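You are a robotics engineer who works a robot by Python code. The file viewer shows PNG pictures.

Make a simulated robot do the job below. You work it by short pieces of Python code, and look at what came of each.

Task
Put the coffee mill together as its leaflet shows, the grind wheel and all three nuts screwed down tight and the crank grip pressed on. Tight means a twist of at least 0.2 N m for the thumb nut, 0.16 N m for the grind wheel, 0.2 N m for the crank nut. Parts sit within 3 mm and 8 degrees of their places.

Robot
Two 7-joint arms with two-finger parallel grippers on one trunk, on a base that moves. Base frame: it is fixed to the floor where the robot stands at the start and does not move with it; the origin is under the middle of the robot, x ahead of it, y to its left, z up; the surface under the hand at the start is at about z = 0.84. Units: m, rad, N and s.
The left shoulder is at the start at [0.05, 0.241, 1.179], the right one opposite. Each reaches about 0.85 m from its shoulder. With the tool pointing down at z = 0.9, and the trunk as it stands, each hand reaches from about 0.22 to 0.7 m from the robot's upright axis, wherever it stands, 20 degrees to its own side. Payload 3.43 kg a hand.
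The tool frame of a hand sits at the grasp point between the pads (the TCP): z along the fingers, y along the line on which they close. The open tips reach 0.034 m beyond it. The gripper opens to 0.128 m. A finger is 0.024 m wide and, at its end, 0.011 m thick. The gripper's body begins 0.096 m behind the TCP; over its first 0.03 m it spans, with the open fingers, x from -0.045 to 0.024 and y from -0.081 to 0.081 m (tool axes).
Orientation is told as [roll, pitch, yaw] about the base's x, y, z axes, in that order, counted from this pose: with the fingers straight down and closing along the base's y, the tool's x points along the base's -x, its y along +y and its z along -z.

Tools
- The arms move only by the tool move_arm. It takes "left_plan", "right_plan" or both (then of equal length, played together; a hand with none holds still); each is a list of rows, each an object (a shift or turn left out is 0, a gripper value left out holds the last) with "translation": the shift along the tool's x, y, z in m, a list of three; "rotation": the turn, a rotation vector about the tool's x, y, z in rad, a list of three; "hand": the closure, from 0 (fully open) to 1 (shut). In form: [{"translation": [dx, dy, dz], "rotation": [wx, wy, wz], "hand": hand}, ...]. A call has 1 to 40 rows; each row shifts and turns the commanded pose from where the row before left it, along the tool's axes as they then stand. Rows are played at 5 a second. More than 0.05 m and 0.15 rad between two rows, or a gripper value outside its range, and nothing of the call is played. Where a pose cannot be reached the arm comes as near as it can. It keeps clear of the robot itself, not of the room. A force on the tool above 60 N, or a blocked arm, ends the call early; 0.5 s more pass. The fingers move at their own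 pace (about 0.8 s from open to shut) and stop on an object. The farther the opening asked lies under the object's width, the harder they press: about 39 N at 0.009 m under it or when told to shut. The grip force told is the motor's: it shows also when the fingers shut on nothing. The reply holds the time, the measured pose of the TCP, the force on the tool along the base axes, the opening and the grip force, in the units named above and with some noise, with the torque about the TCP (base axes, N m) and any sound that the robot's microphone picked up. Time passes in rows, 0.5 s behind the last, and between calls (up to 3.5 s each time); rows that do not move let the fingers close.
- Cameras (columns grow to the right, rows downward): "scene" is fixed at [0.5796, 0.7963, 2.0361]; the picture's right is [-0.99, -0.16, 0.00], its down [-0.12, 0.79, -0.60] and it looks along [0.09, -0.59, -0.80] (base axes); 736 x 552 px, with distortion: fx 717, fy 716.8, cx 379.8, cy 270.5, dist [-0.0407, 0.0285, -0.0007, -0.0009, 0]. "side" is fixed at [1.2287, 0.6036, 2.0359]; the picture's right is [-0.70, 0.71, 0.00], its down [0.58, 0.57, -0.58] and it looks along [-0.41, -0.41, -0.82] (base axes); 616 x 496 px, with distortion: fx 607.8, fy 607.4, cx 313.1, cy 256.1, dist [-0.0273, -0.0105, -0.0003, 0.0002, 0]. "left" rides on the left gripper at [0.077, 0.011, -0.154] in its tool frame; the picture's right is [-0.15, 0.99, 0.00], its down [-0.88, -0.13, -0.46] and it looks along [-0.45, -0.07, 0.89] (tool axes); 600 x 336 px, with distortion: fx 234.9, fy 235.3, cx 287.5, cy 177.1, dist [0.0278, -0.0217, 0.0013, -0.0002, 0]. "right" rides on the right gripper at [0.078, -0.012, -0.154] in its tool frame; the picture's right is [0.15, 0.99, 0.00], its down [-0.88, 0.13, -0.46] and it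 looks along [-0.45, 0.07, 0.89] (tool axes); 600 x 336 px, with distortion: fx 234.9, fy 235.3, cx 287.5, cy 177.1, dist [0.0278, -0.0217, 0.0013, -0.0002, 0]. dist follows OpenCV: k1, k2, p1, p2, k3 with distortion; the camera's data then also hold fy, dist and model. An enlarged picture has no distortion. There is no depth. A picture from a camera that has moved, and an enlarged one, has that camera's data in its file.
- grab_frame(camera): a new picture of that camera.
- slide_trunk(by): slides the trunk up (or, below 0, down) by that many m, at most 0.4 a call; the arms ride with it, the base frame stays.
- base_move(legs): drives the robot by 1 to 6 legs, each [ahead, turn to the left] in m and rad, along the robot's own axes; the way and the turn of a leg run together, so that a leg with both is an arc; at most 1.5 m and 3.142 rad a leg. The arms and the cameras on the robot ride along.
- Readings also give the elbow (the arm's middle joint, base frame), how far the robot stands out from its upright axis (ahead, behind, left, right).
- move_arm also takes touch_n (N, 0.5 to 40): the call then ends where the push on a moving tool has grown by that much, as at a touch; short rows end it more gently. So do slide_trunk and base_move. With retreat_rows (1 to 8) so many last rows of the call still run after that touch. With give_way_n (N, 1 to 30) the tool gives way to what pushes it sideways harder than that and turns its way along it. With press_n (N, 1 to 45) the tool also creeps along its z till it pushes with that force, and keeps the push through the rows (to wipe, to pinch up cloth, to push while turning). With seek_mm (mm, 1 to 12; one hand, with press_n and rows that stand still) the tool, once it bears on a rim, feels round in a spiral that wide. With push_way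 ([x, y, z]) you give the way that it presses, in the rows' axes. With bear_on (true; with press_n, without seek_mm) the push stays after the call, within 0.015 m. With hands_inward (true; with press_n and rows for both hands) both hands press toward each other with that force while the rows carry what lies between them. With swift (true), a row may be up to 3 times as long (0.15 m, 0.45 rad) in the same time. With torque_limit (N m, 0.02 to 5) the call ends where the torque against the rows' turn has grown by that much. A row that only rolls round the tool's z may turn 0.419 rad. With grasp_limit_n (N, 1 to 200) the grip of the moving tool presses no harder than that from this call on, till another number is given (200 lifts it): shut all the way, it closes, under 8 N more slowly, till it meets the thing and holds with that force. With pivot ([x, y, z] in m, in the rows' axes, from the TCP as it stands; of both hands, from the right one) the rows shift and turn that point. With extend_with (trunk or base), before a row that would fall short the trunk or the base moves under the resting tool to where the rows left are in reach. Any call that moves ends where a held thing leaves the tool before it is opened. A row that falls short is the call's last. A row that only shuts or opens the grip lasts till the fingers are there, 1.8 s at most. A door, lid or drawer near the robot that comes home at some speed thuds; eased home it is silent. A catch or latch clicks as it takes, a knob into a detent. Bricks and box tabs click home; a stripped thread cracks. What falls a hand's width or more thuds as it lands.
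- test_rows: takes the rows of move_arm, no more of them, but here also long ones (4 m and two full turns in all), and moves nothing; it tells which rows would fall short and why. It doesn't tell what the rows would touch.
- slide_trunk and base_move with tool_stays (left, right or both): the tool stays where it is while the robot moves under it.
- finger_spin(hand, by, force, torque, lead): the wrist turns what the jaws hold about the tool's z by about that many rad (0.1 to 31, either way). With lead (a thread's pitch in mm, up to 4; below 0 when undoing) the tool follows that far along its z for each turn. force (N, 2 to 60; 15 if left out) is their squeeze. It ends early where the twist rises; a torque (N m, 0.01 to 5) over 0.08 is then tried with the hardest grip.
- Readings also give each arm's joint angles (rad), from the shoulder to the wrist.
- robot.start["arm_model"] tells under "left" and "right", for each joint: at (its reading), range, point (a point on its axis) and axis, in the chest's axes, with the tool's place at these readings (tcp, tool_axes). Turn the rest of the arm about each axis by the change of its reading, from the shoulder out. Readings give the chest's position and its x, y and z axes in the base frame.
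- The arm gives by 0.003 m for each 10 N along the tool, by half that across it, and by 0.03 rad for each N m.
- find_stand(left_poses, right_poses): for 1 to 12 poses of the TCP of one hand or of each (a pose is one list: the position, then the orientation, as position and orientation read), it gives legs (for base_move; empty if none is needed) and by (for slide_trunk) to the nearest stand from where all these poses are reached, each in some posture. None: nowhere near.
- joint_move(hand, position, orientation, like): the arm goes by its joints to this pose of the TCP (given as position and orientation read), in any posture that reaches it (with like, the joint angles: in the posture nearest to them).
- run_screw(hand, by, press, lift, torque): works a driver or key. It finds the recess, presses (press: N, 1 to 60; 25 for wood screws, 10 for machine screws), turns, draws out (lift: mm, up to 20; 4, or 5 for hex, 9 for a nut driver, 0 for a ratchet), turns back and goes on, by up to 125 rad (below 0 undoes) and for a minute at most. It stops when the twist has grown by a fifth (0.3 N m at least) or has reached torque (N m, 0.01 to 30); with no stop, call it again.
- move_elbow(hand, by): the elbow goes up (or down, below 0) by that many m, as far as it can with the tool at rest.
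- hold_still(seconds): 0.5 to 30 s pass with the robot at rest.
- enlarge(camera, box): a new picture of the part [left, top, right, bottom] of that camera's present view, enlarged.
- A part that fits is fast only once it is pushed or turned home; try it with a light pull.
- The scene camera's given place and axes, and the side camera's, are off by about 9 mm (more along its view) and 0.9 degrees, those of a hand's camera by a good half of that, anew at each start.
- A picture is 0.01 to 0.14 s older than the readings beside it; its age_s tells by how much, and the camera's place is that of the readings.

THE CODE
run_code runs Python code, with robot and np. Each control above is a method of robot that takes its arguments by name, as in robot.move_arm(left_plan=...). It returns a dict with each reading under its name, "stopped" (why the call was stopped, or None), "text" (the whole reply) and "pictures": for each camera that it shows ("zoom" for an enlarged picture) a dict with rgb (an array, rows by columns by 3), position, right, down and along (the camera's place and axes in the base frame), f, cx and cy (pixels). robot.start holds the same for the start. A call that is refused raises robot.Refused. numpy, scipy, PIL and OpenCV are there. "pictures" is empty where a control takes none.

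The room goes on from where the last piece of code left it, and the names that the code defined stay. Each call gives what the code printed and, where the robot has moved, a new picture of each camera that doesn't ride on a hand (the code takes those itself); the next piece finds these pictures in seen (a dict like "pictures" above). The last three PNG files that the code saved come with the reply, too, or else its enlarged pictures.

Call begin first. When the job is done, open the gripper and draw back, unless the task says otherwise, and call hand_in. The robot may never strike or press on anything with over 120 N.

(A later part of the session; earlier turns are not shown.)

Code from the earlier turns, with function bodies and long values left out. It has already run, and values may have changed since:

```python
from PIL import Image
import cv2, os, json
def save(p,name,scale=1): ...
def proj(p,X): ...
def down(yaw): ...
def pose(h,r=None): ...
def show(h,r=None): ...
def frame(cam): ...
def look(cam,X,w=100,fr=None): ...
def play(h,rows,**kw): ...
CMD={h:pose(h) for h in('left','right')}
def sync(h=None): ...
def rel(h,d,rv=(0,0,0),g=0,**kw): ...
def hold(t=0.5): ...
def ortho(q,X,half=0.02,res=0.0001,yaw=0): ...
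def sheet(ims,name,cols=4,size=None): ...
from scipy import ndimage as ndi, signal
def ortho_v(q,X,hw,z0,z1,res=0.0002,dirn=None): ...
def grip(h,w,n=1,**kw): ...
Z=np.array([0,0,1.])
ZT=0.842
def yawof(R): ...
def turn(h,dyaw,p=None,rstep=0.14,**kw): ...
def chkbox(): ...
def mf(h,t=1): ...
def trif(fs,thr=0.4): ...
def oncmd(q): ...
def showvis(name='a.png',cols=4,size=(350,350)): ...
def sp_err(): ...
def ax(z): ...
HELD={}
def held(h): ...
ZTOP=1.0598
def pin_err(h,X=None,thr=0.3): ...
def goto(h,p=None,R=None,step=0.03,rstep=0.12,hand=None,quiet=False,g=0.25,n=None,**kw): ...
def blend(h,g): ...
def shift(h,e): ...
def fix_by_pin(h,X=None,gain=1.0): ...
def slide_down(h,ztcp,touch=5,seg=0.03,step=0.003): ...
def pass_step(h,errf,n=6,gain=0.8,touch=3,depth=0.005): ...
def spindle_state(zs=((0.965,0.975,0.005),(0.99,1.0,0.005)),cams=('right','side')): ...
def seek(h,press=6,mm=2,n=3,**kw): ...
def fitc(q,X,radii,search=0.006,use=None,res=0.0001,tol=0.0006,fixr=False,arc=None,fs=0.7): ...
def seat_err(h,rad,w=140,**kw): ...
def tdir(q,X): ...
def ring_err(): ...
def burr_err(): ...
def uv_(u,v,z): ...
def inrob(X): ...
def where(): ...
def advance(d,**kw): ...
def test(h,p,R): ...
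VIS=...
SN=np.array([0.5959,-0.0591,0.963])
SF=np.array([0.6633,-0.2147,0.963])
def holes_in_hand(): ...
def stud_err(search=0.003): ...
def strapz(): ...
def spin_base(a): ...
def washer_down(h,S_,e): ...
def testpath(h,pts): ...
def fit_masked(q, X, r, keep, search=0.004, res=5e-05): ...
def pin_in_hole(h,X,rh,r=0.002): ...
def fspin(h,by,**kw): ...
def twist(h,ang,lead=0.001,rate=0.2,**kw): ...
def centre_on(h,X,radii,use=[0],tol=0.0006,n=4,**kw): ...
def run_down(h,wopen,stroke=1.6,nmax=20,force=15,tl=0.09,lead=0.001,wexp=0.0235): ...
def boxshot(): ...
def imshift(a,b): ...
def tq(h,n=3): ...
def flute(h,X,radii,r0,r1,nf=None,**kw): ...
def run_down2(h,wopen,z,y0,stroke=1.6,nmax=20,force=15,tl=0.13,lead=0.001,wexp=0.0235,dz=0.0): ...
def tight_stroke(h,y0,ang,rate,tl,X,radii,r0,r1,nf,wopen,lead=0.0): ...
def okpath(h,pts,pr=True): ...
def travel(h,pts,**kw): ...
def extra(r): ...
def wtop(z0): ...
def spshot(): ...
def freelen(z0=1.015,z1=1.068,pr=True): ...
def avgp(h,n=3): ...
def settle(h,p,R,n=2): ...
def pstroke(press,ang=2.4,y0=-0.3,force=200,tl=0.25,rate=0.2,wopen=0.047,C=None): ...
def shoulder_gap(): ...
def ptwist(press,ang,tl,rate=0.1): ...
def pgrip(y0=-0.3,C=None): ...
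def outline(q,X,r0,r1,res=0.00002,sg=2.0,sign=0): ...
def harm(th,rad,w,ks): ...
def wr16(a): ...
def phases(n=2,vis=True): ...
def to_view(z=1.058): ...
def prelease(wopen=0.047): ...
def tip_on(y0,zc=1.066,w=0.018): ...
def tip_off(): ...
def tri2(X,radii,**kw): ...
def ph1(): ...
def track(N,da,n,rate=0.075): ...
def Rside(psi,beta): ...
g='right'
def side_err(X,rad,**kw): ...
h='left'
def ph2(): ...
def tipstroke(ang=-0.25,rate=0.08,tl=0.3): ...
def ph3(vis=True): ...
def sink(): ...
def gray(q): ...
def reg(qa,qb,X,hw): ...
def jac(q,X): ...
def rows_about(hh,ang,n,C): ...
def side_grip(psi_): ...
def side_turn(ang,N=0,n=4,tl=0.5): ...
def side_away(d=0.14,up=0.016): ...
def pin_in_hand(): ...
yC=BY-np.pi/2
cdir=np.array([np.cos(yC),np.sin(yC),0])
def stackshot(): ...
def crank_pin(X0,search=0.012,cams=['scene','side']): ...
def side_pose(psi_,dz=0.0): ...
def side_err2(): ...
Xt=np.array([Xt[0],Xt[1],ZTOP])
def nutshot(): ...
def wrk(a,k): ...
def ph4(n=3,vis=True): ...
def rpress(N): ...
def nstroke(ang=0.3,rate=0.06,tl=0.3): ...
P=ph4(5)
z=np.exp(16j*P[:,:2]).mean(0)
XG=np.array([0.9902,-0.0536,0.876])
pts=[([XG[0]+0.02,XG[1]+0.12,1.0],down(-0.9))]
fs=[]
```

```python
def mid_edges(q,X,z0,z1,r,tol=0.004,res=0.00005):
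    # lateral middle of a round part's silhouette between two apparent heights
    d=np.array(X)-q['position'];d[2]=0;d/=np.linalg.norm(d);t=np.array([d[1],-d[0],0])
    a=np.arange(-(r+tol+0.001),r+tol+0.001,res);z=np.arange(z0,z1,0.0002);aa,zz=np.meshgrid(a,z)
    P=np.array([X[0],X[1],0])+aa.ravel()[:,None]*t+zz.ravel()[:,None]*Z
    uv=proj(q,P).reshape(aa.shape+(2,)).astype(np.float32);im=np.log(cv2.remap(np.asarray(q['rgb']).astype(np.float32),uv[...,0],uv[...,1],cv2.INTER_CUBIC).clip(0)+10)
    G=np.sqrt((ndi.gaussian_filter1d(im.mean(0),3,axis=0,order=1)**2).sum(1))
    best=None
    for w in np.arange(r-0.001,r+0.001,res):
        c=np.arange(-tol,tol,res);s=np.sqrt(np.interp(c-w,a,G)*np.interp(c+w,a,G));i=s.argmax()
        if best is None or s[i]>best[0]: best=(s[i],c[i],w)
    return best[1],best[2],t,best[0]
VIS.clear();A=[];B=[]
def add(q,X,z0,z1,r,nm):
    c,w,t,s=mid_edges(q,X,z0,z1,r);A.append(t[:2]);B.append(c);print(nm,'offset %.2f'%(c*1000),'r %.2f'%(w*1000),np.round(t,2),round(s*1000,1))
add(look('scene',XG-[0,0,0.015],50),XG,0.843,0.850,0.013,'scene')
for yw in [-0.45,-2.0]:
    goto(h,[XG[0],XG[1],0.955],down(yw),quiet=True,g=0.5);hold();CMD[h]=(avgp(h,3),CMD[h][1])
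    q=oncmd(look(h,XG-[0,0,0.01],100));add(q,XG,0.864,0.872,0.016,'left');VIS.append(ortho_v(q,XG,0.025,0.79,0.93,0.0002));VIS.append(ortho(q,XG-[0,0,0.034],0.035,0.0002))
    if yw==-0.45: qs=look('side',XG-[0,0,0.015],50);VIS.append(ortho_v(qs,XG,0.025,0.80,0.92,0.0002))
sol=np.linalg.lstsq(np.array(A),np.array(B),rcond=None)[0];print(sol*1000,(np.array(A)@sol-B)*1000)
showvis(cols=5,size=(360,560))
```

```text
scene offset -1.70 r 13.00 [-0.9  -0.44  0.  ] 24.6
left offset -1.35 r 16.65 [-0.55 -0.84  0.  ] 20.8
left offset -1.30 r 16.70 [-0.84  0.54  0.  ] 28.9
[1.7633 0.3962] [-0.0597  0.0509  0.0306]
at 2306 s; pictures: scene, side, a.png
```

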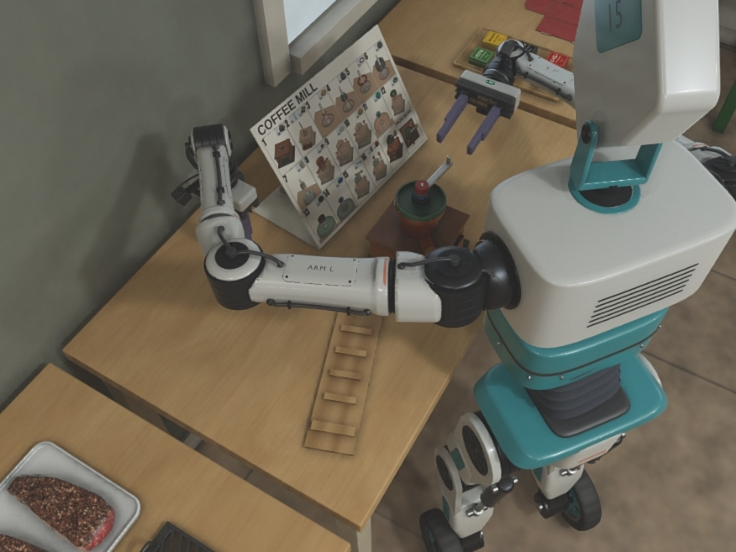

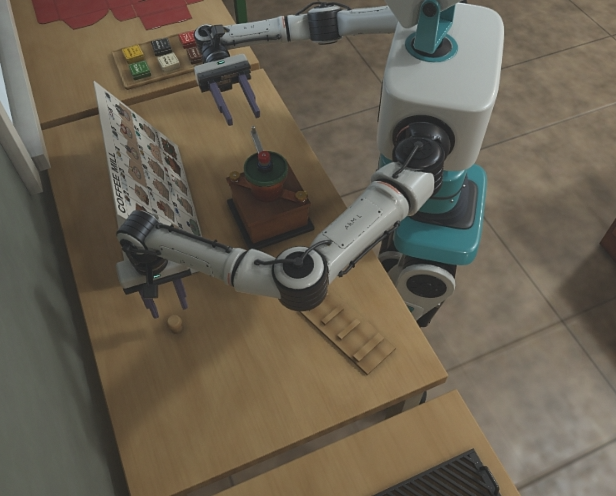

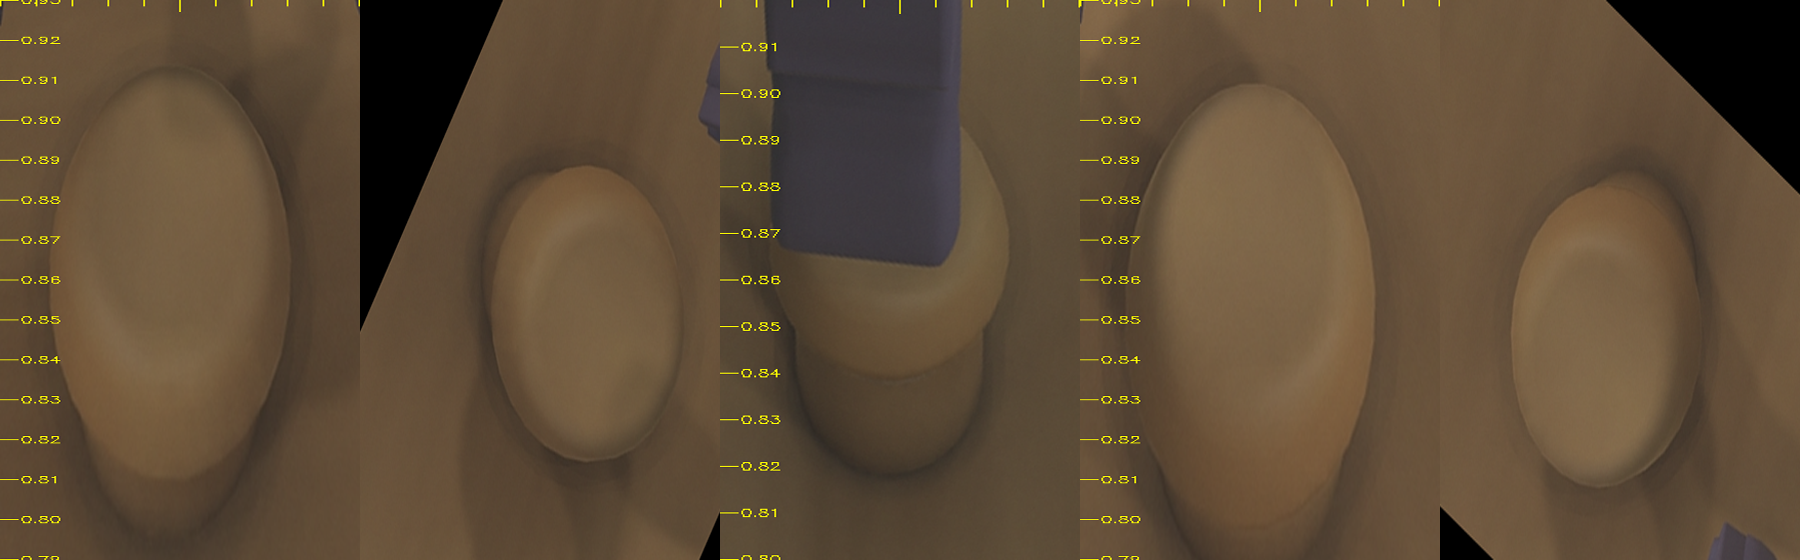

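```python
print(pose('left'),pose('right'))
XG=np.array([0.9920,-0.0532,0.876])
Rr=CMD['right'][1]
goto('right',CMD['right'][0]-0.035*Rr[:,2],Rr)
ql=frame('left');qr=frame('right')
sheet([ql['rgb'],qr['rgb']],'a.png',cols=1)
q=look('left',[XG[0],XG[1],0.86],110);save(q,'b.png')
import glob;print(glob.glob('*.png')[:80])
```

```text
(array([ 0.9896, -0.0534,  0.9563]), array([[ 0.4198,  0.9076, -0.0022],
       [ 0.9076, -0.4198, -0.0001],
       [-0.001 , -0.002 , -1.    ]])) (array([ 0.5653, -0.2951,  1.0545]), array([[ 0.0511,  0.9278,  0.3694],
       [ 0.1275, -0.373 ,  0.919 ],
       [ 0.9905,  0.0001, -0.1374]]))
right at [ 0.5521 -0.3255  1.0593] err [-0.8  2.4  0.7] rot [-0.005  0.001 -0.006] F [-0.2, 0.6, -0.5] w 0.0561 g 0.2   
['r.png', 'a.png', 'c.png', 'z0.png', 'z1.png', 'l.png', 'b.png']
at 2309 s; pictures: scene, side, a.png, b.png
```

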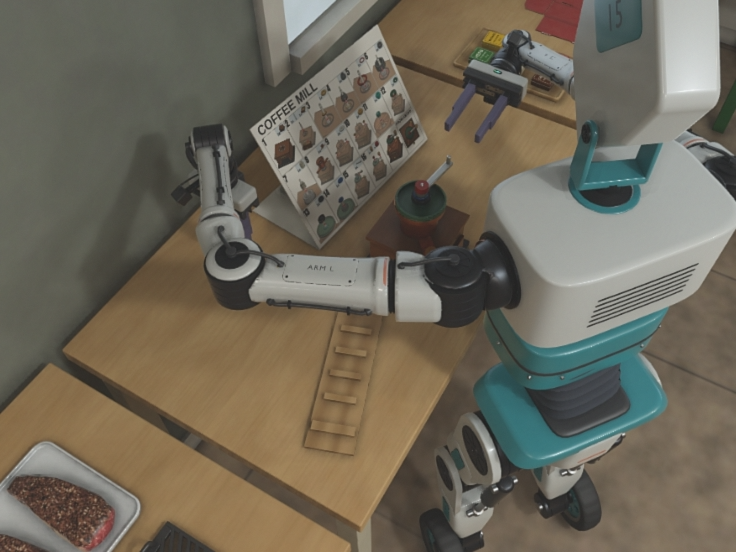

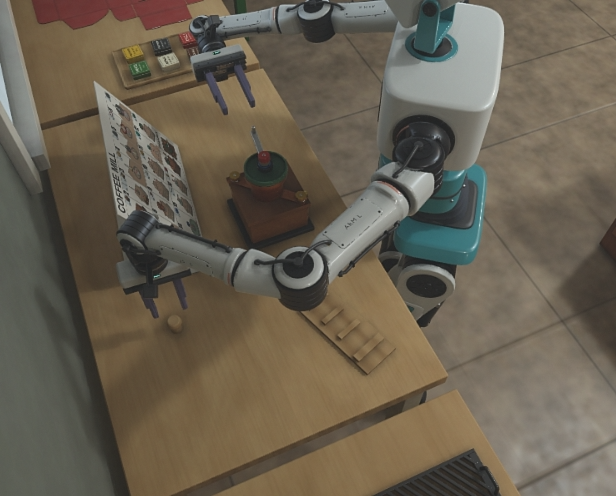

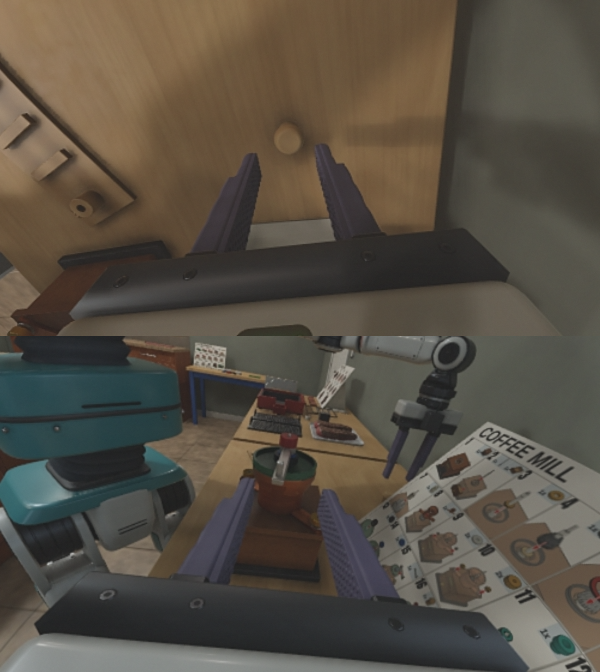

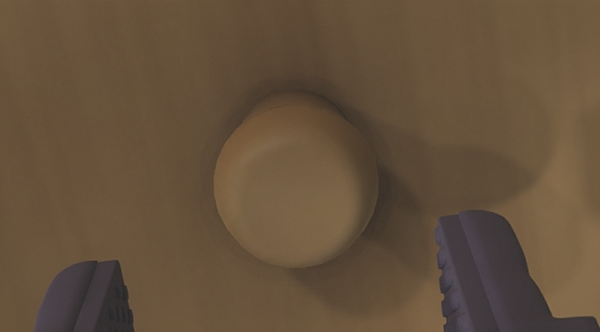

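```python
a=robot.enlarge(camera='left',box=[30,160,170,240])['pictures']['zoom'];save(a,'a.png')
b=robot.enlarge(camera='scene',box=[370,90,440,160])['pictures']['zoom'];save(b,'b.png')
c=robot.enlarge(camera='right',box=[340,170,520,336])['pictures']['zoom'];save(c,'c.png')
```

```text
at 2309 s; pictures: a.png, b.png, c.png
```

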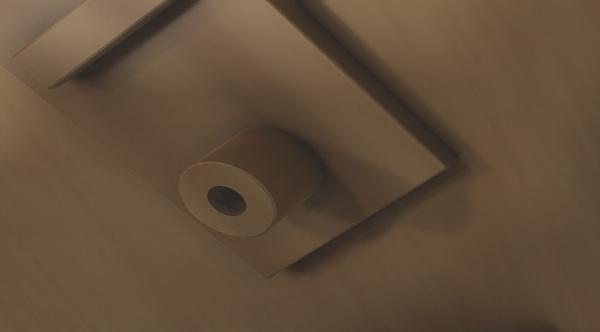

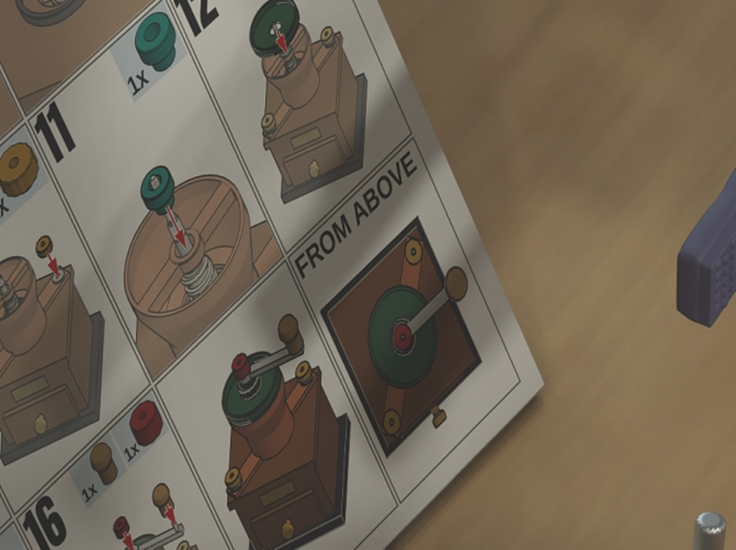

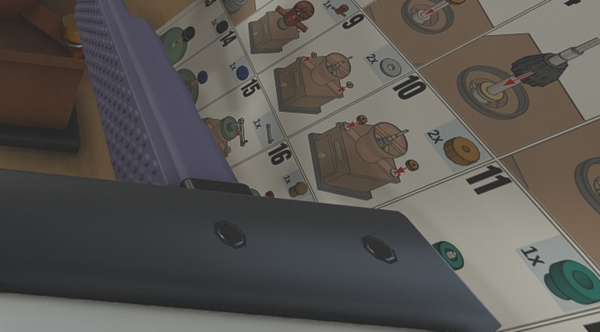

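```python
h='left';g='right'
print(yawof(CMD[h][1]))
okpath(h,[([XG[0],XG[1],0.955],down(-1.2)),([XG[0],XG[1],0.955],down(-0.45))])
turn(h,-0.45-yawof(CMD[h][1]),[XG[0],XG[1],0.955])
hold()
q=look('left',[XG[0],XG[1],0.86],110);save(q,'b.png')
print(mid_edges(q,XG,0.864,0.870,0.0165))
sheet([frame('left')['rgb']],'a.png')
```

```text
-2.0020002497503073
14 every row is in reach
left at [ 0.992  -0.0539  0.9541] err [ 0.  -0.7 -0.9] rot [ 0.001 -0.002 -0.003] F [-0.2, 0.0, 0.5] w 0.05 g 0.0   
(np.float64(0.0001999999999999745), np.float64(0.016799999999999992), array([-0.5515, -0.8342,  0.    ]), np.float64(0.021131911158909455))
at 2313 s; pictures: scene, side, b.png, a.png
```

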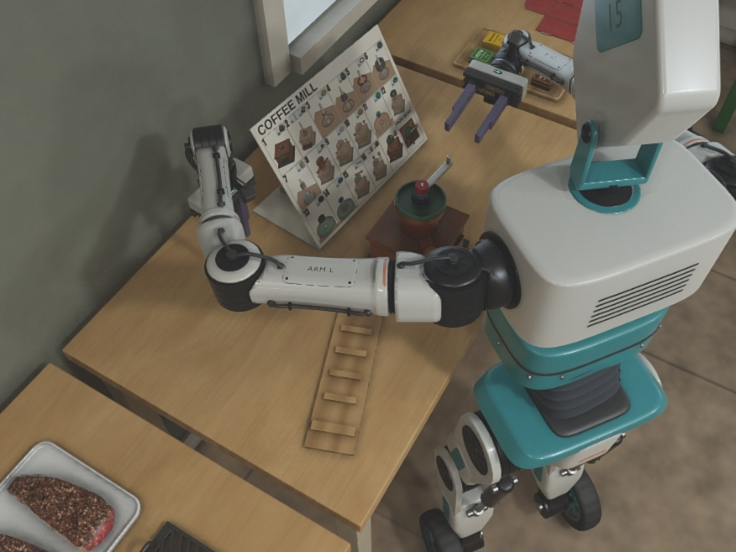

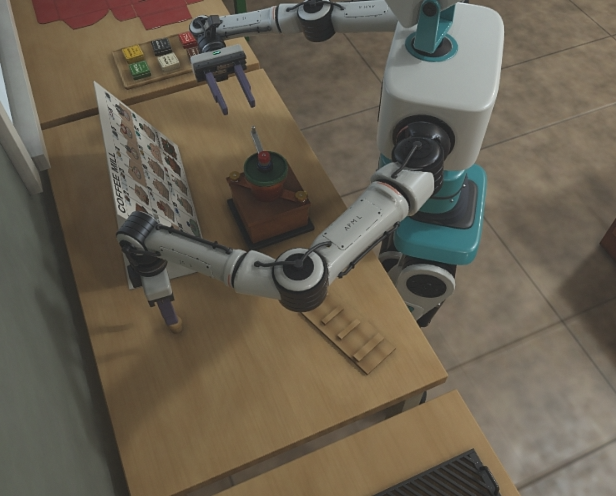

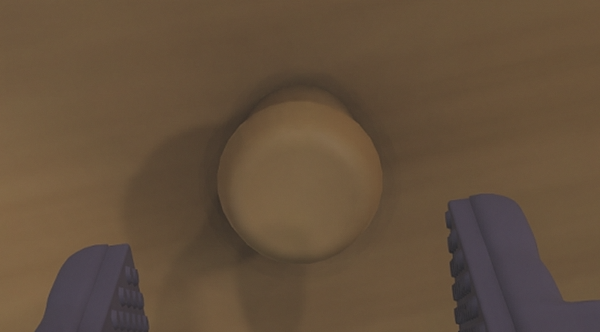

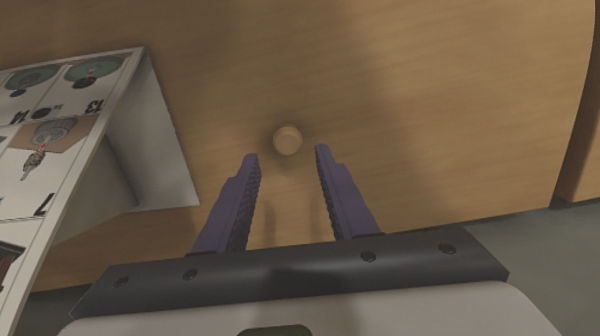

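```python
goto(h,[XG[0],XG[1],0.915],down(-0.45),g=0.5)
goto(h,[XG[0],XG[1],0.884],down(-0.45),step=0.006,touch_n=4,g=0.5)
goto(h,[XG[0],XG[1],0.884],down(-0.45),g=0.5)
q=look('left',[XG[0],XG[1],0.865],130);save(q,'b.png');q_before=q
print(mid_edges(q,XG,0.864,0.870,0.0165))
print(pose(h)[0])
```

```text
left at [ 0.9913 -0.0524  0.9145] err [-0.7  0.8 -0.5] rot [ 0.    -0.001 -0.003] F [-0.1, 0.2, 0.5] w 0.05 g 0.1   
left at [ 0.9919 -0.0537  0.8848] err [-0.1 -0.5  0.8] rot [ 0.    -0.002  0.004] F [0.0, 1.4, 0.2] w 0.05 g 0.2   
left at [ 0.9914 -0.0527  0.8856] err [-0.6  0.5  1.6] rot [ 0.    -0.002  0.004] F [0.4, 0.2, -0.5] w 0.05 g 0.1   
(np.float64(-0.0016500000000000143), np.float64(0.0155), array([-0.5526, -0.8335,  0.    ]), np.float64(0.01045372431348231))
[ 0.9914 -0.0527  0.8856]
at 2317 s; pictures: scene, side, b.png
```

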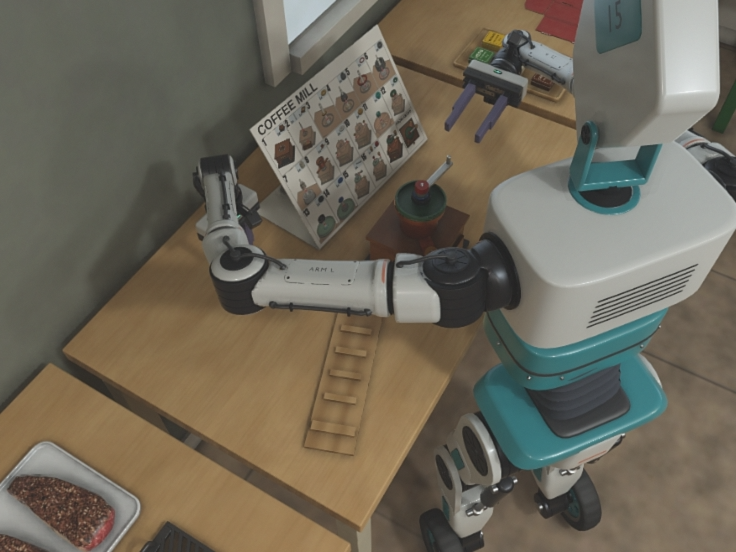

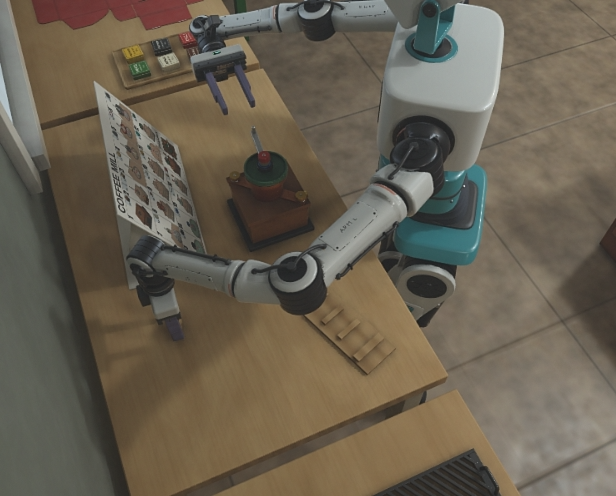

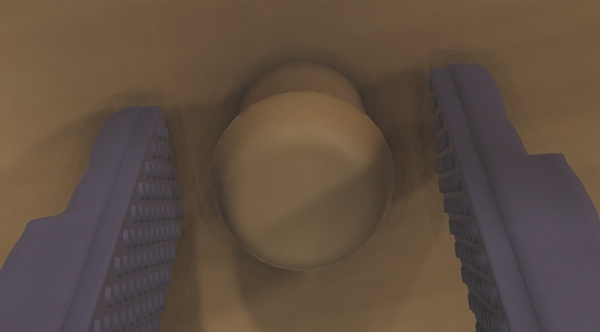

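```python
grip(h,0.038);hold()
r=grip(h,0.0,grasp_limit_n=6);hold();r=hold();print(r['left_width'],r['left_finger_force'],r['left_contact_force'])
r=grip(h,0.0,grasp_limit_n=200);r=hold();print(r['left_width'],r['left_finger_force'],r['left_contact_force'])
pG=avgp(h);RG=pose(h)[1];print(pG)
q=look('left',[XG[0],XG[1],0.865],130);save(q,'b.png');q_after=q
```

```text
0.0323 5.0 [-0.5, 0.9, -0.2]
0.0314 35.3 [0.2, 0.0, 0.6]
[ 0.9918 -0.0519  0.8836]
at 2323 s; pictures: scene, side, b.png
```

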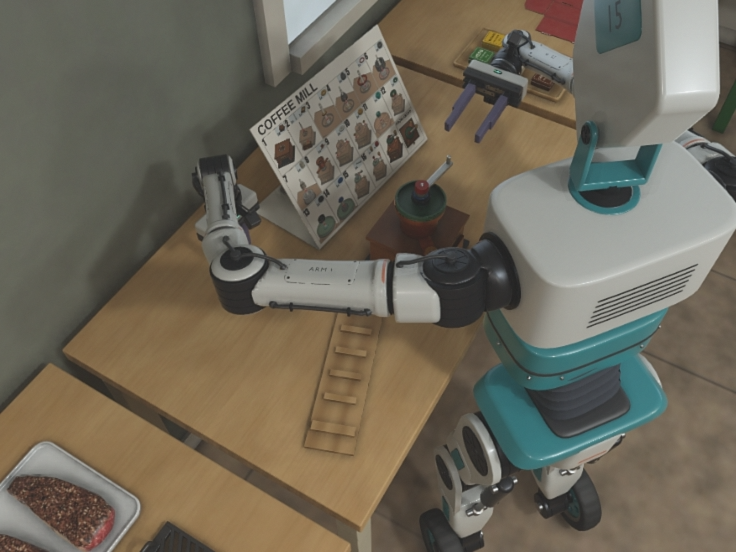

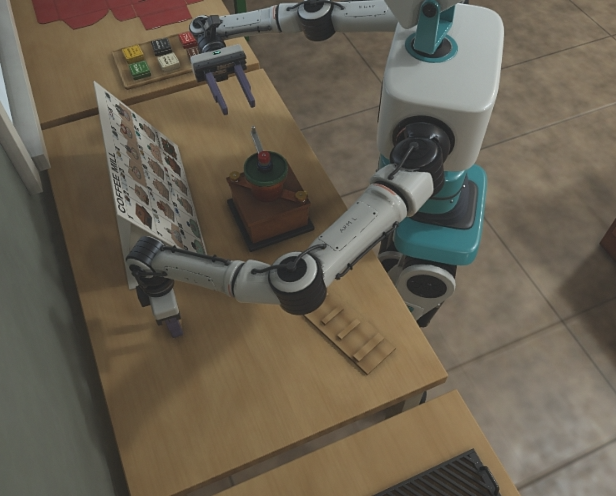

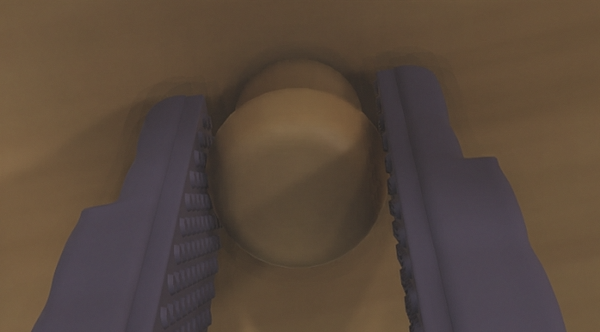

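```python
a0=np.pi-0.45
f1=fitc(q_after,[XG[0],XG[1],ZT],[0.013],search=0.003,arc=(a0-1.0,a0+1.0),fixr=True)
f2=fitc(q_after,[XG[0],XG[1],0.869],[0.0165],search=0.004)
print(f1['X'],f1['r'],f1['good'],f2['X'],f2['r'],f2['good'])
pq,Rq=q_after['tcp']
print('foot in tool',Rq.T@(f1['X']-pq)*1000, 'knob',Rq.T@(f2['X']-pq)*1000, 'XG',Rq.T@(np.array([XG[0],XG[1],ZT])-pq)*1000)
sheet([f1['vis'],f2['vis']],'a.png',cols=2)
goto(h,[XG[0],XG[1],0.93],down(-0.45),step=0.01)
q=look('left',pose(h)[0]+np.array([0,0,-0.02]),130);save(q,'b.png')
```

```text
[ 0.9915 -0.0537  0.842 ] [0.013] 0.6 [ 0.9911 -0.0536  0.869 ] [0.0166] 0.5555555555555556
foot in tool [-0.6445 -1.6507 41.6016] knob [-0.1742 -1.8013 14.6032] XG [-0.8703 -1.0004 41.5997]
left at [ 0.9915 -0.0543  0.9293] err [-0.5 -1.1 -0.7] rot [-0.     0.004  0.   ] F [1.0, 0.5, -0.2] w 0.0314 g 35.0
at 2325 s; pictures: scene, side, a.png, b.png
```

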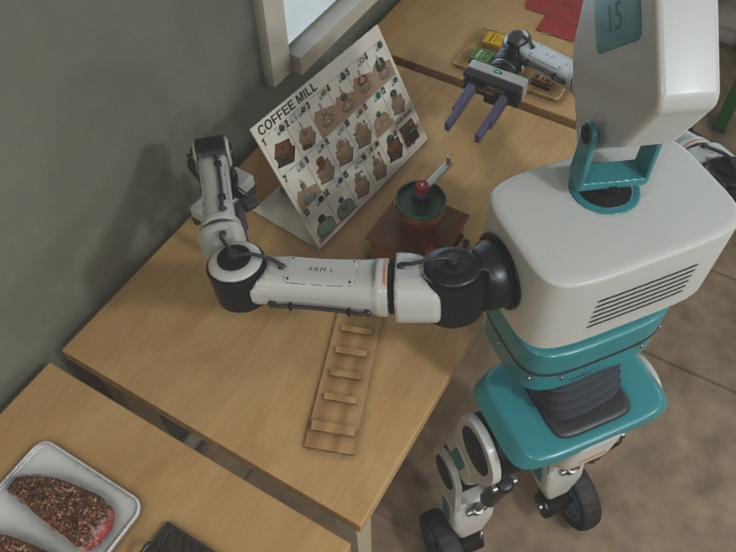

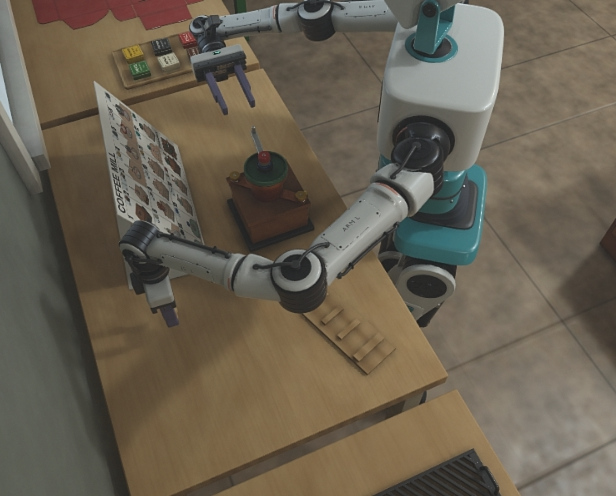

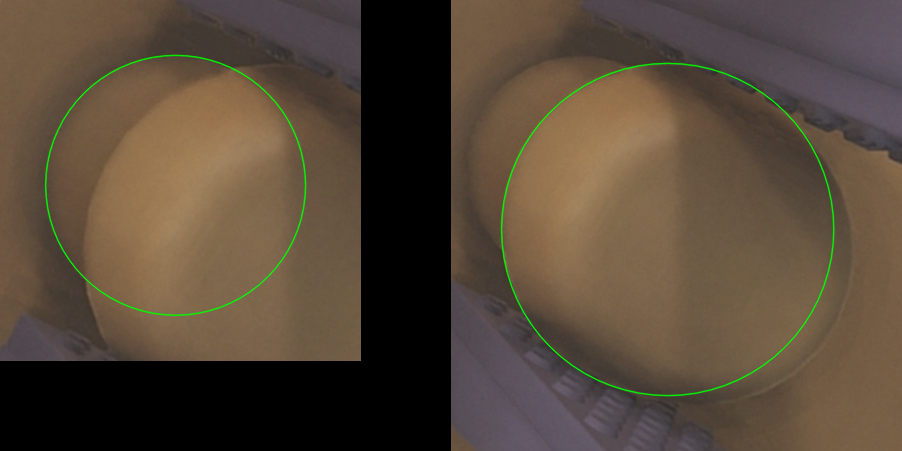

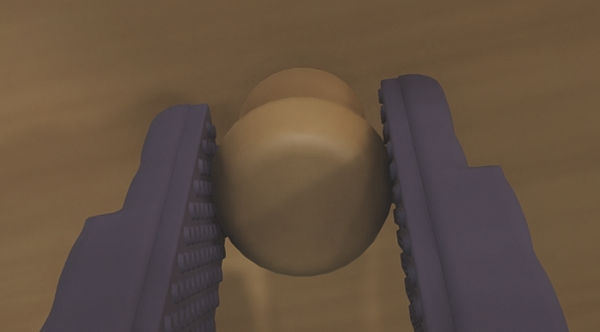

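```python
print(HELD)
HELD[h]=np.array([-0.0006,-0.0008,0.0416])
VIS.clear()
Xp=crank_pin(np.array([0.5850,-0.2241,1.0579]),search=0.006);print(Xp)
qr=look('right',Xp,80);print(mid_edges(qr,Xp,1.046,1.054,0.004));save(qr,'c.png')
yP=-0.45
ok=travel(h,[(uv_(0.90,0.32,1.0),down(-0.45)),(uv_(0.80,0.35,1.06),down(-0.45)),(uv_(0.70,0.24,1.135),down(-0.45)),([Xp[0],Xp[1],1.135],down(yP))])
print(ok)
q=frame('left');q2=frame('right');sheet([q['rgb'],q2['rgb']],'a.png',cols=1)
```

```text
{'left': array([-0.0002,  0.0001,  0.023 ]), 'right': array([-0.0004, -0.0002,  0.0249])}
  scene [ 0.585  -0.2241  1.0579] [2.77] 0.68
  side [ 0.5849 -0.2241  1.0579] [3.05] 0.72
  tri [ 0.585 -0.224  1.058] [0.02 0.02]
  crank angle -2.048 r 0.0972 z 1.058
[ 0.585 -0.224  1.058]
(np.float64(-0.00010000000000002368), np.float64(0.004050000000000003), array([ 0.9194, -0.3934,  0.    ]), np.float64(0.06551293245774253))
23 every row is in reach
left at [ 0.5848 -0.2231  1.1349] err [-0.2  0.9 -0.1] rot [-0.     0.004  0.   ] F [-0.4, 0.9, -0.2] w 0.0314 g 36.3   
True
at 2334 s; pictures: scene, side, c.png, a.png
```

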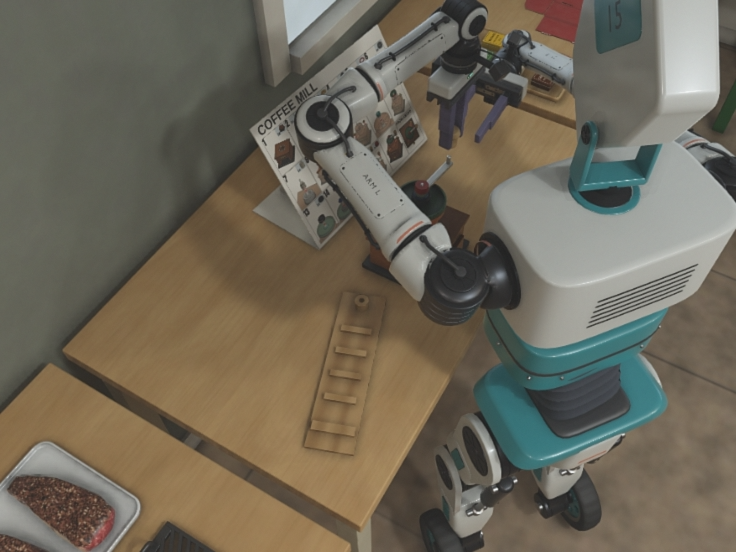

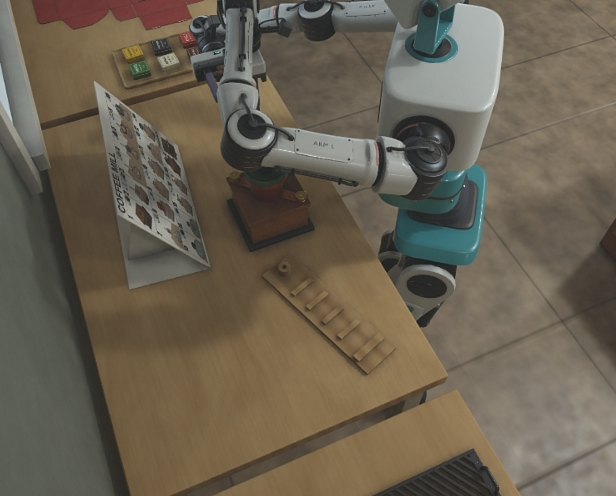

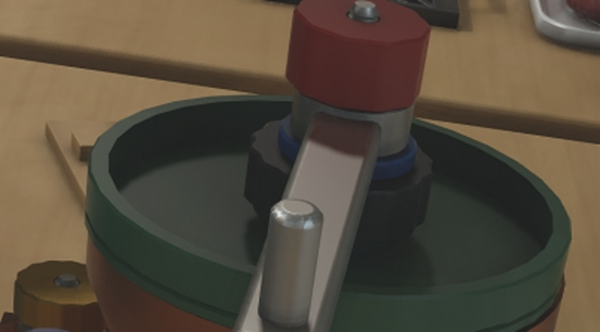

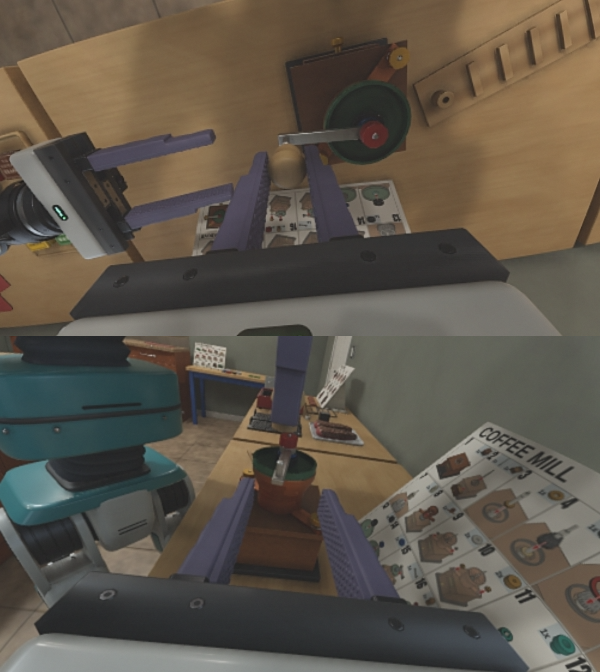

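```python
hold()
q=look('left',Xp,70);f=fitc(q,Xp,[0.003],search=0.005);print('left pin',f['X'],f['r'],f['good'],(f['X']-Xp)*1000)
p,R=pose(h);foot=p+R@HELD[h];print('foot',foot)
qr=look('right',(Xp+foot)/2+np.array([0,0,0.005]),150)
print('pin',mid_edges(qr,Xp,1.046,1.054,0.004))
print('stem',mid_edges(qr,Xp,foot[2]+0.001,foot[2]+0.006,0.013))
save(q,'b.png');Image.fromarray(ortho_v(qr,Xp,0.03,1.03,1.13)).save('c.png')
```

```text
left pin [ 0.5834 -0.2232  1.058 ] [0.0029] 0.18888888888888888 [-1.6161  0.749   0.    ]
foot [ 0.5849 -0.2241  1.0933]
pin (np.float64(-0.00015000000000002338), np.float64(0.004050000000000003), array([ 0.9192, -0.3937,  0.    ]), np.float64(0.04514142547059141))
stem (np.float64(-0.0024000000000000098), np.float64(0.013949999999999988), array([ 0.9192, -0.3937,  0.    ]), np.float64(0.03952895859470118))
at 2334 s; pictures: scene, side, b.png, c.png
```

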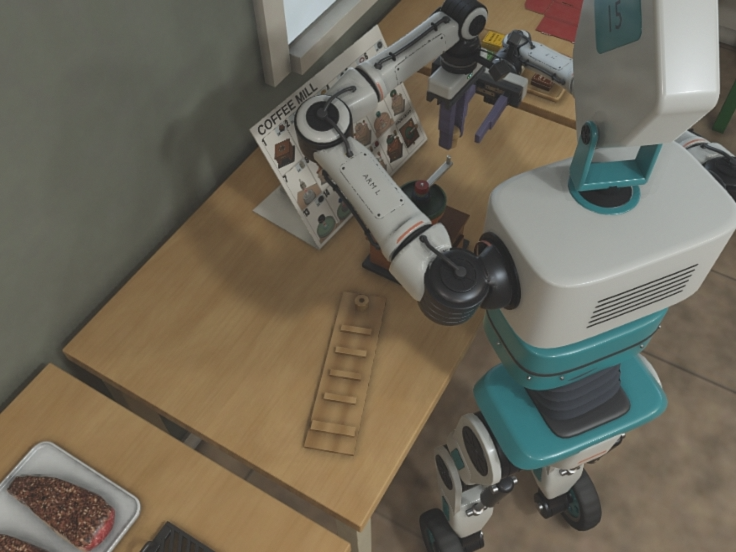

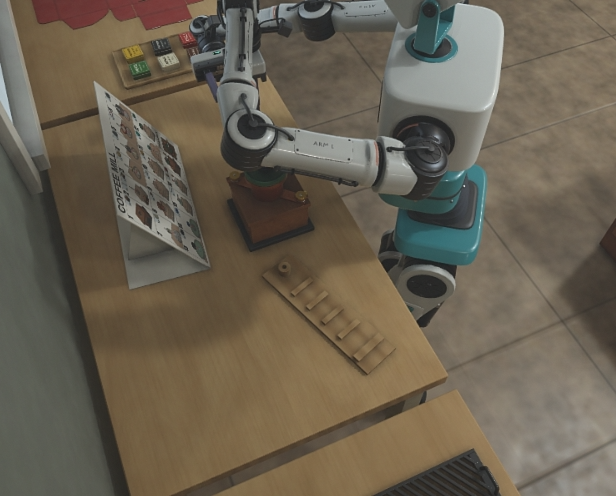

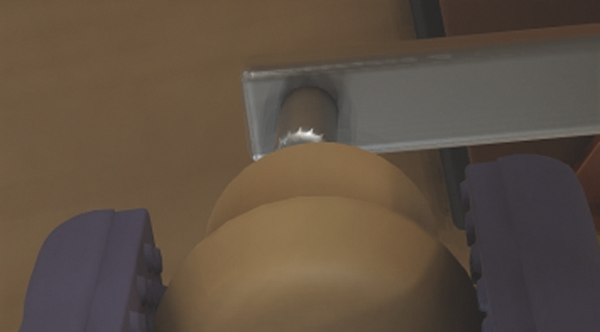

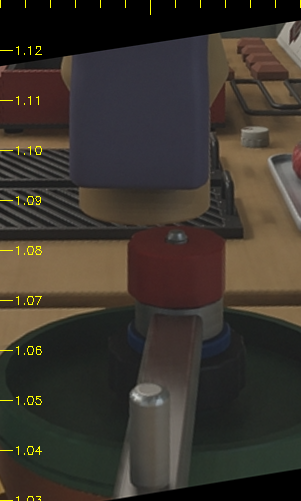

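```python
def cmp_left():
    p,R=pose(h);foot=p+R@HELD[h]
    q=look('left',(Xp+foot)/2,90)
    a0=np.pi+yawof(R)
    f=fitc(q,foot,[0.013],search=0.003,arc=(a0-1.0,a0+1.0),fixr=True)
    m=mid_edges(q,Xp,1.043,1.048,0.004)
    print('foot fit',f['X'],f['good'],'rel pin',(f['X']-Xp)*1000,' pin lat',m[0]*1000,m[1],m[2],m[3],' stem lat',(f['X']-Xp)@m[2]*1000)
    return q,f,m
def cmp_right():
    p,R=pose(h);foot=p+R@HELD[h]
    qr=look('right',(Xp+foot)/2,100)
    m1=mid_edges(qr,Xp,1.037,1.045,0.004);m2=mid_edges(qr,Xp,foot[2]-0.005,foot[2]-0.002,0.013)
    print('right: pin',m1[0]*1000,m1[1],' stem',m2[0]*1000,m2[1],m2[3],m1[2]);return qr,m1,m2
q,f,m=cmp_left()
tt=np.array([0.9192,-0.3937,0])
goto(h,CMD[h][0]+0.001*tt+np.array([0,0,-0.016]),g=0.3);hold()
q2,f2,m2=cmp_left();qr,a,b=cmp_right()
sheet([q['rgb'],q2['rgb']],'b.png',cols=1);Image.fromarray(ortho_v(qr,Xp,0.025,1.025,1.10,0.000125)).save('c.png')
```

```text
foot fit [ 0.5847 -0.2208  1.0933] 0.8833333333333333 rel pin [-0.2968  3.2264 35.2996]  pin lat 2.949999999999958 0.004200000000000003 [-0.5867 -0.8098  0.    ] 0.051978803378282736  stem lat -2.438705963871392
left at [ 0.5865 -0.2228  1.119 ] err [0.6 1.4 0. ] rot [-0.     0.003  0.   ] F [1.4, -0.1, 1.1] w 0.0314 g 35.0   
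foot fit [ 0.587  -0.2228  1.0775] 0.9833333333333333 rel pin [ 2.053   1.2172 19.4996]  pin lat 3.9499999999999518 0.003700000000000002 [-0.5846 -0.8113  0.    ] 0.009396679849838446  stem lat -2.187704090614193
right: pin -0.10000000000002368 0.004000000000000003  stem 1.2999999999999678 0.01364999999999999 0.0576691678521954 [ 0.9192 -0.3937  0.    ]
at 2336 s; pictures: scene, side, b.png, c.png
```

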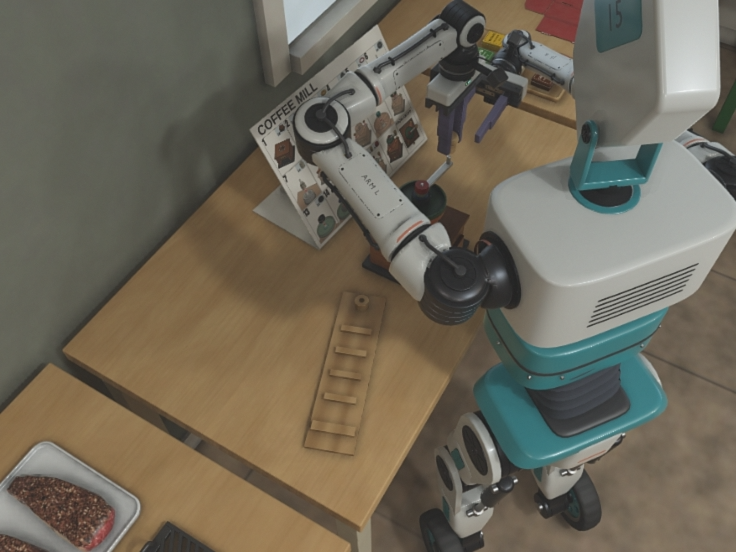

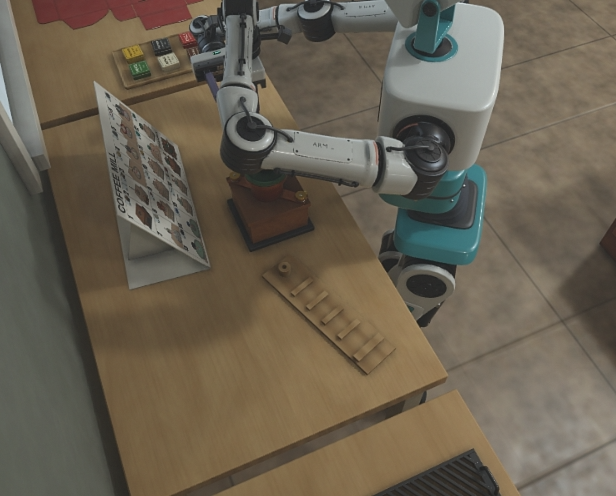

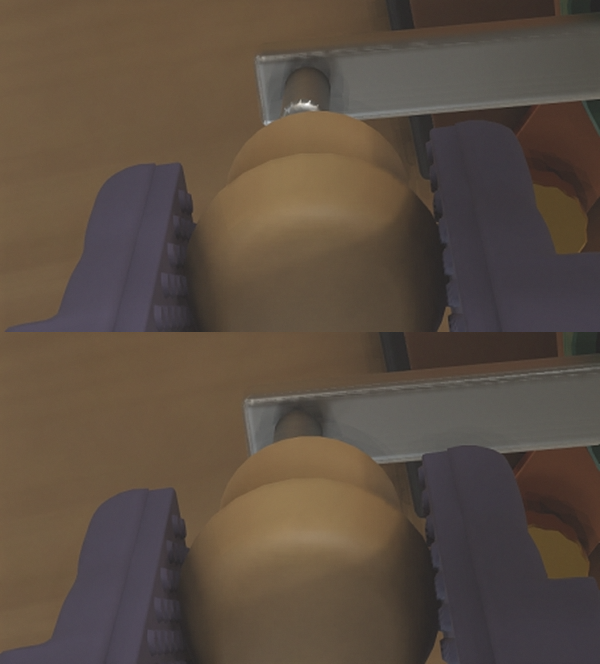

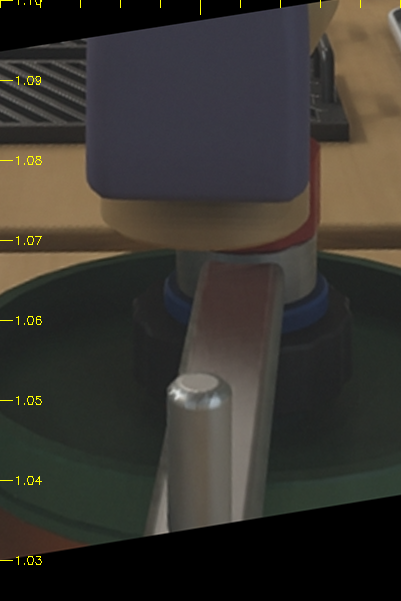

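```python
def circ(im,q,X,r,col=(0,255,0),s=1):
    th=np.linspace(0,2*np.pi,80);P=np.array(X)+np.stack([r*np.cos(th),r*np.sin(th),0*th],1)
    cv2.polylines(im,[(proj(q,P)*s*16).astype(np.int32)],True,col,1,cv2.LINE_AA,4)
def draw(q,items,s=2):
    im=cv2.resize(np.asarray(q['rgb']).astype(np.uint8),None,fx=s,fy=s,interpolation=cv2.INTER_CUBIC);im=np.clip(im*1.5,0,255).astype(np.uint8)
    for X,r,col in items: circ(im,q,X,r,col,s)
    return im
im=draw(q,[(Xp,0.003,(0,255,0)),([Xp[0],Xp[1],1.0405],0.004,(0,255,0)),(f['X'],0.013,(255,0,0)),([f['X'][0],f['X'][1],1.0405],0.004,(255,0,0))])
Image.fromarray(im).save('a.png')
print(q['position'],q['tcp'][0],q['right'],q['down'],q['along'],q['cx'],q['cy'],q['f'])
print(q2['position'],q2['tcp'][0],q2['right'],q2['down'],q2['along'],q2['cx'],q2['cy'],q2['f'])
im=draw(q2,[(Xp,0.003,(0,255,0)),([Xp[0],Xp[1],1.0405],0.004,(0,255,0)),(f2['X'],0.013,(255,0,0)),([f2['X'][0],f2['X'][1],1.0405],0.004,(255,0,0))])
Image.fromarray(im).save('b.png')
```

```text
[ 0.5164 -0.1743  1.2962] [ 0.5849 -0.2231  1.1349] [ 0.5574  0.8302 -0.003 ] [ 0.7405 -0.4955  0.454 ] [ 0.3754 -0.2553 -0.891 ] 316.5 332.6 1564.0
[ 0.5184 -0.176   1.2822] [ 0.5865 -0.2229  1.1191] [ 0.5578  0.8299 -0.0025] [ 0.7403 -0.4962  0.4536] [ 0.3752 -0.2549 -0.8912] 309.8 325.5 1560.2
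at 2336 s; pictures: a.png, b.png
```

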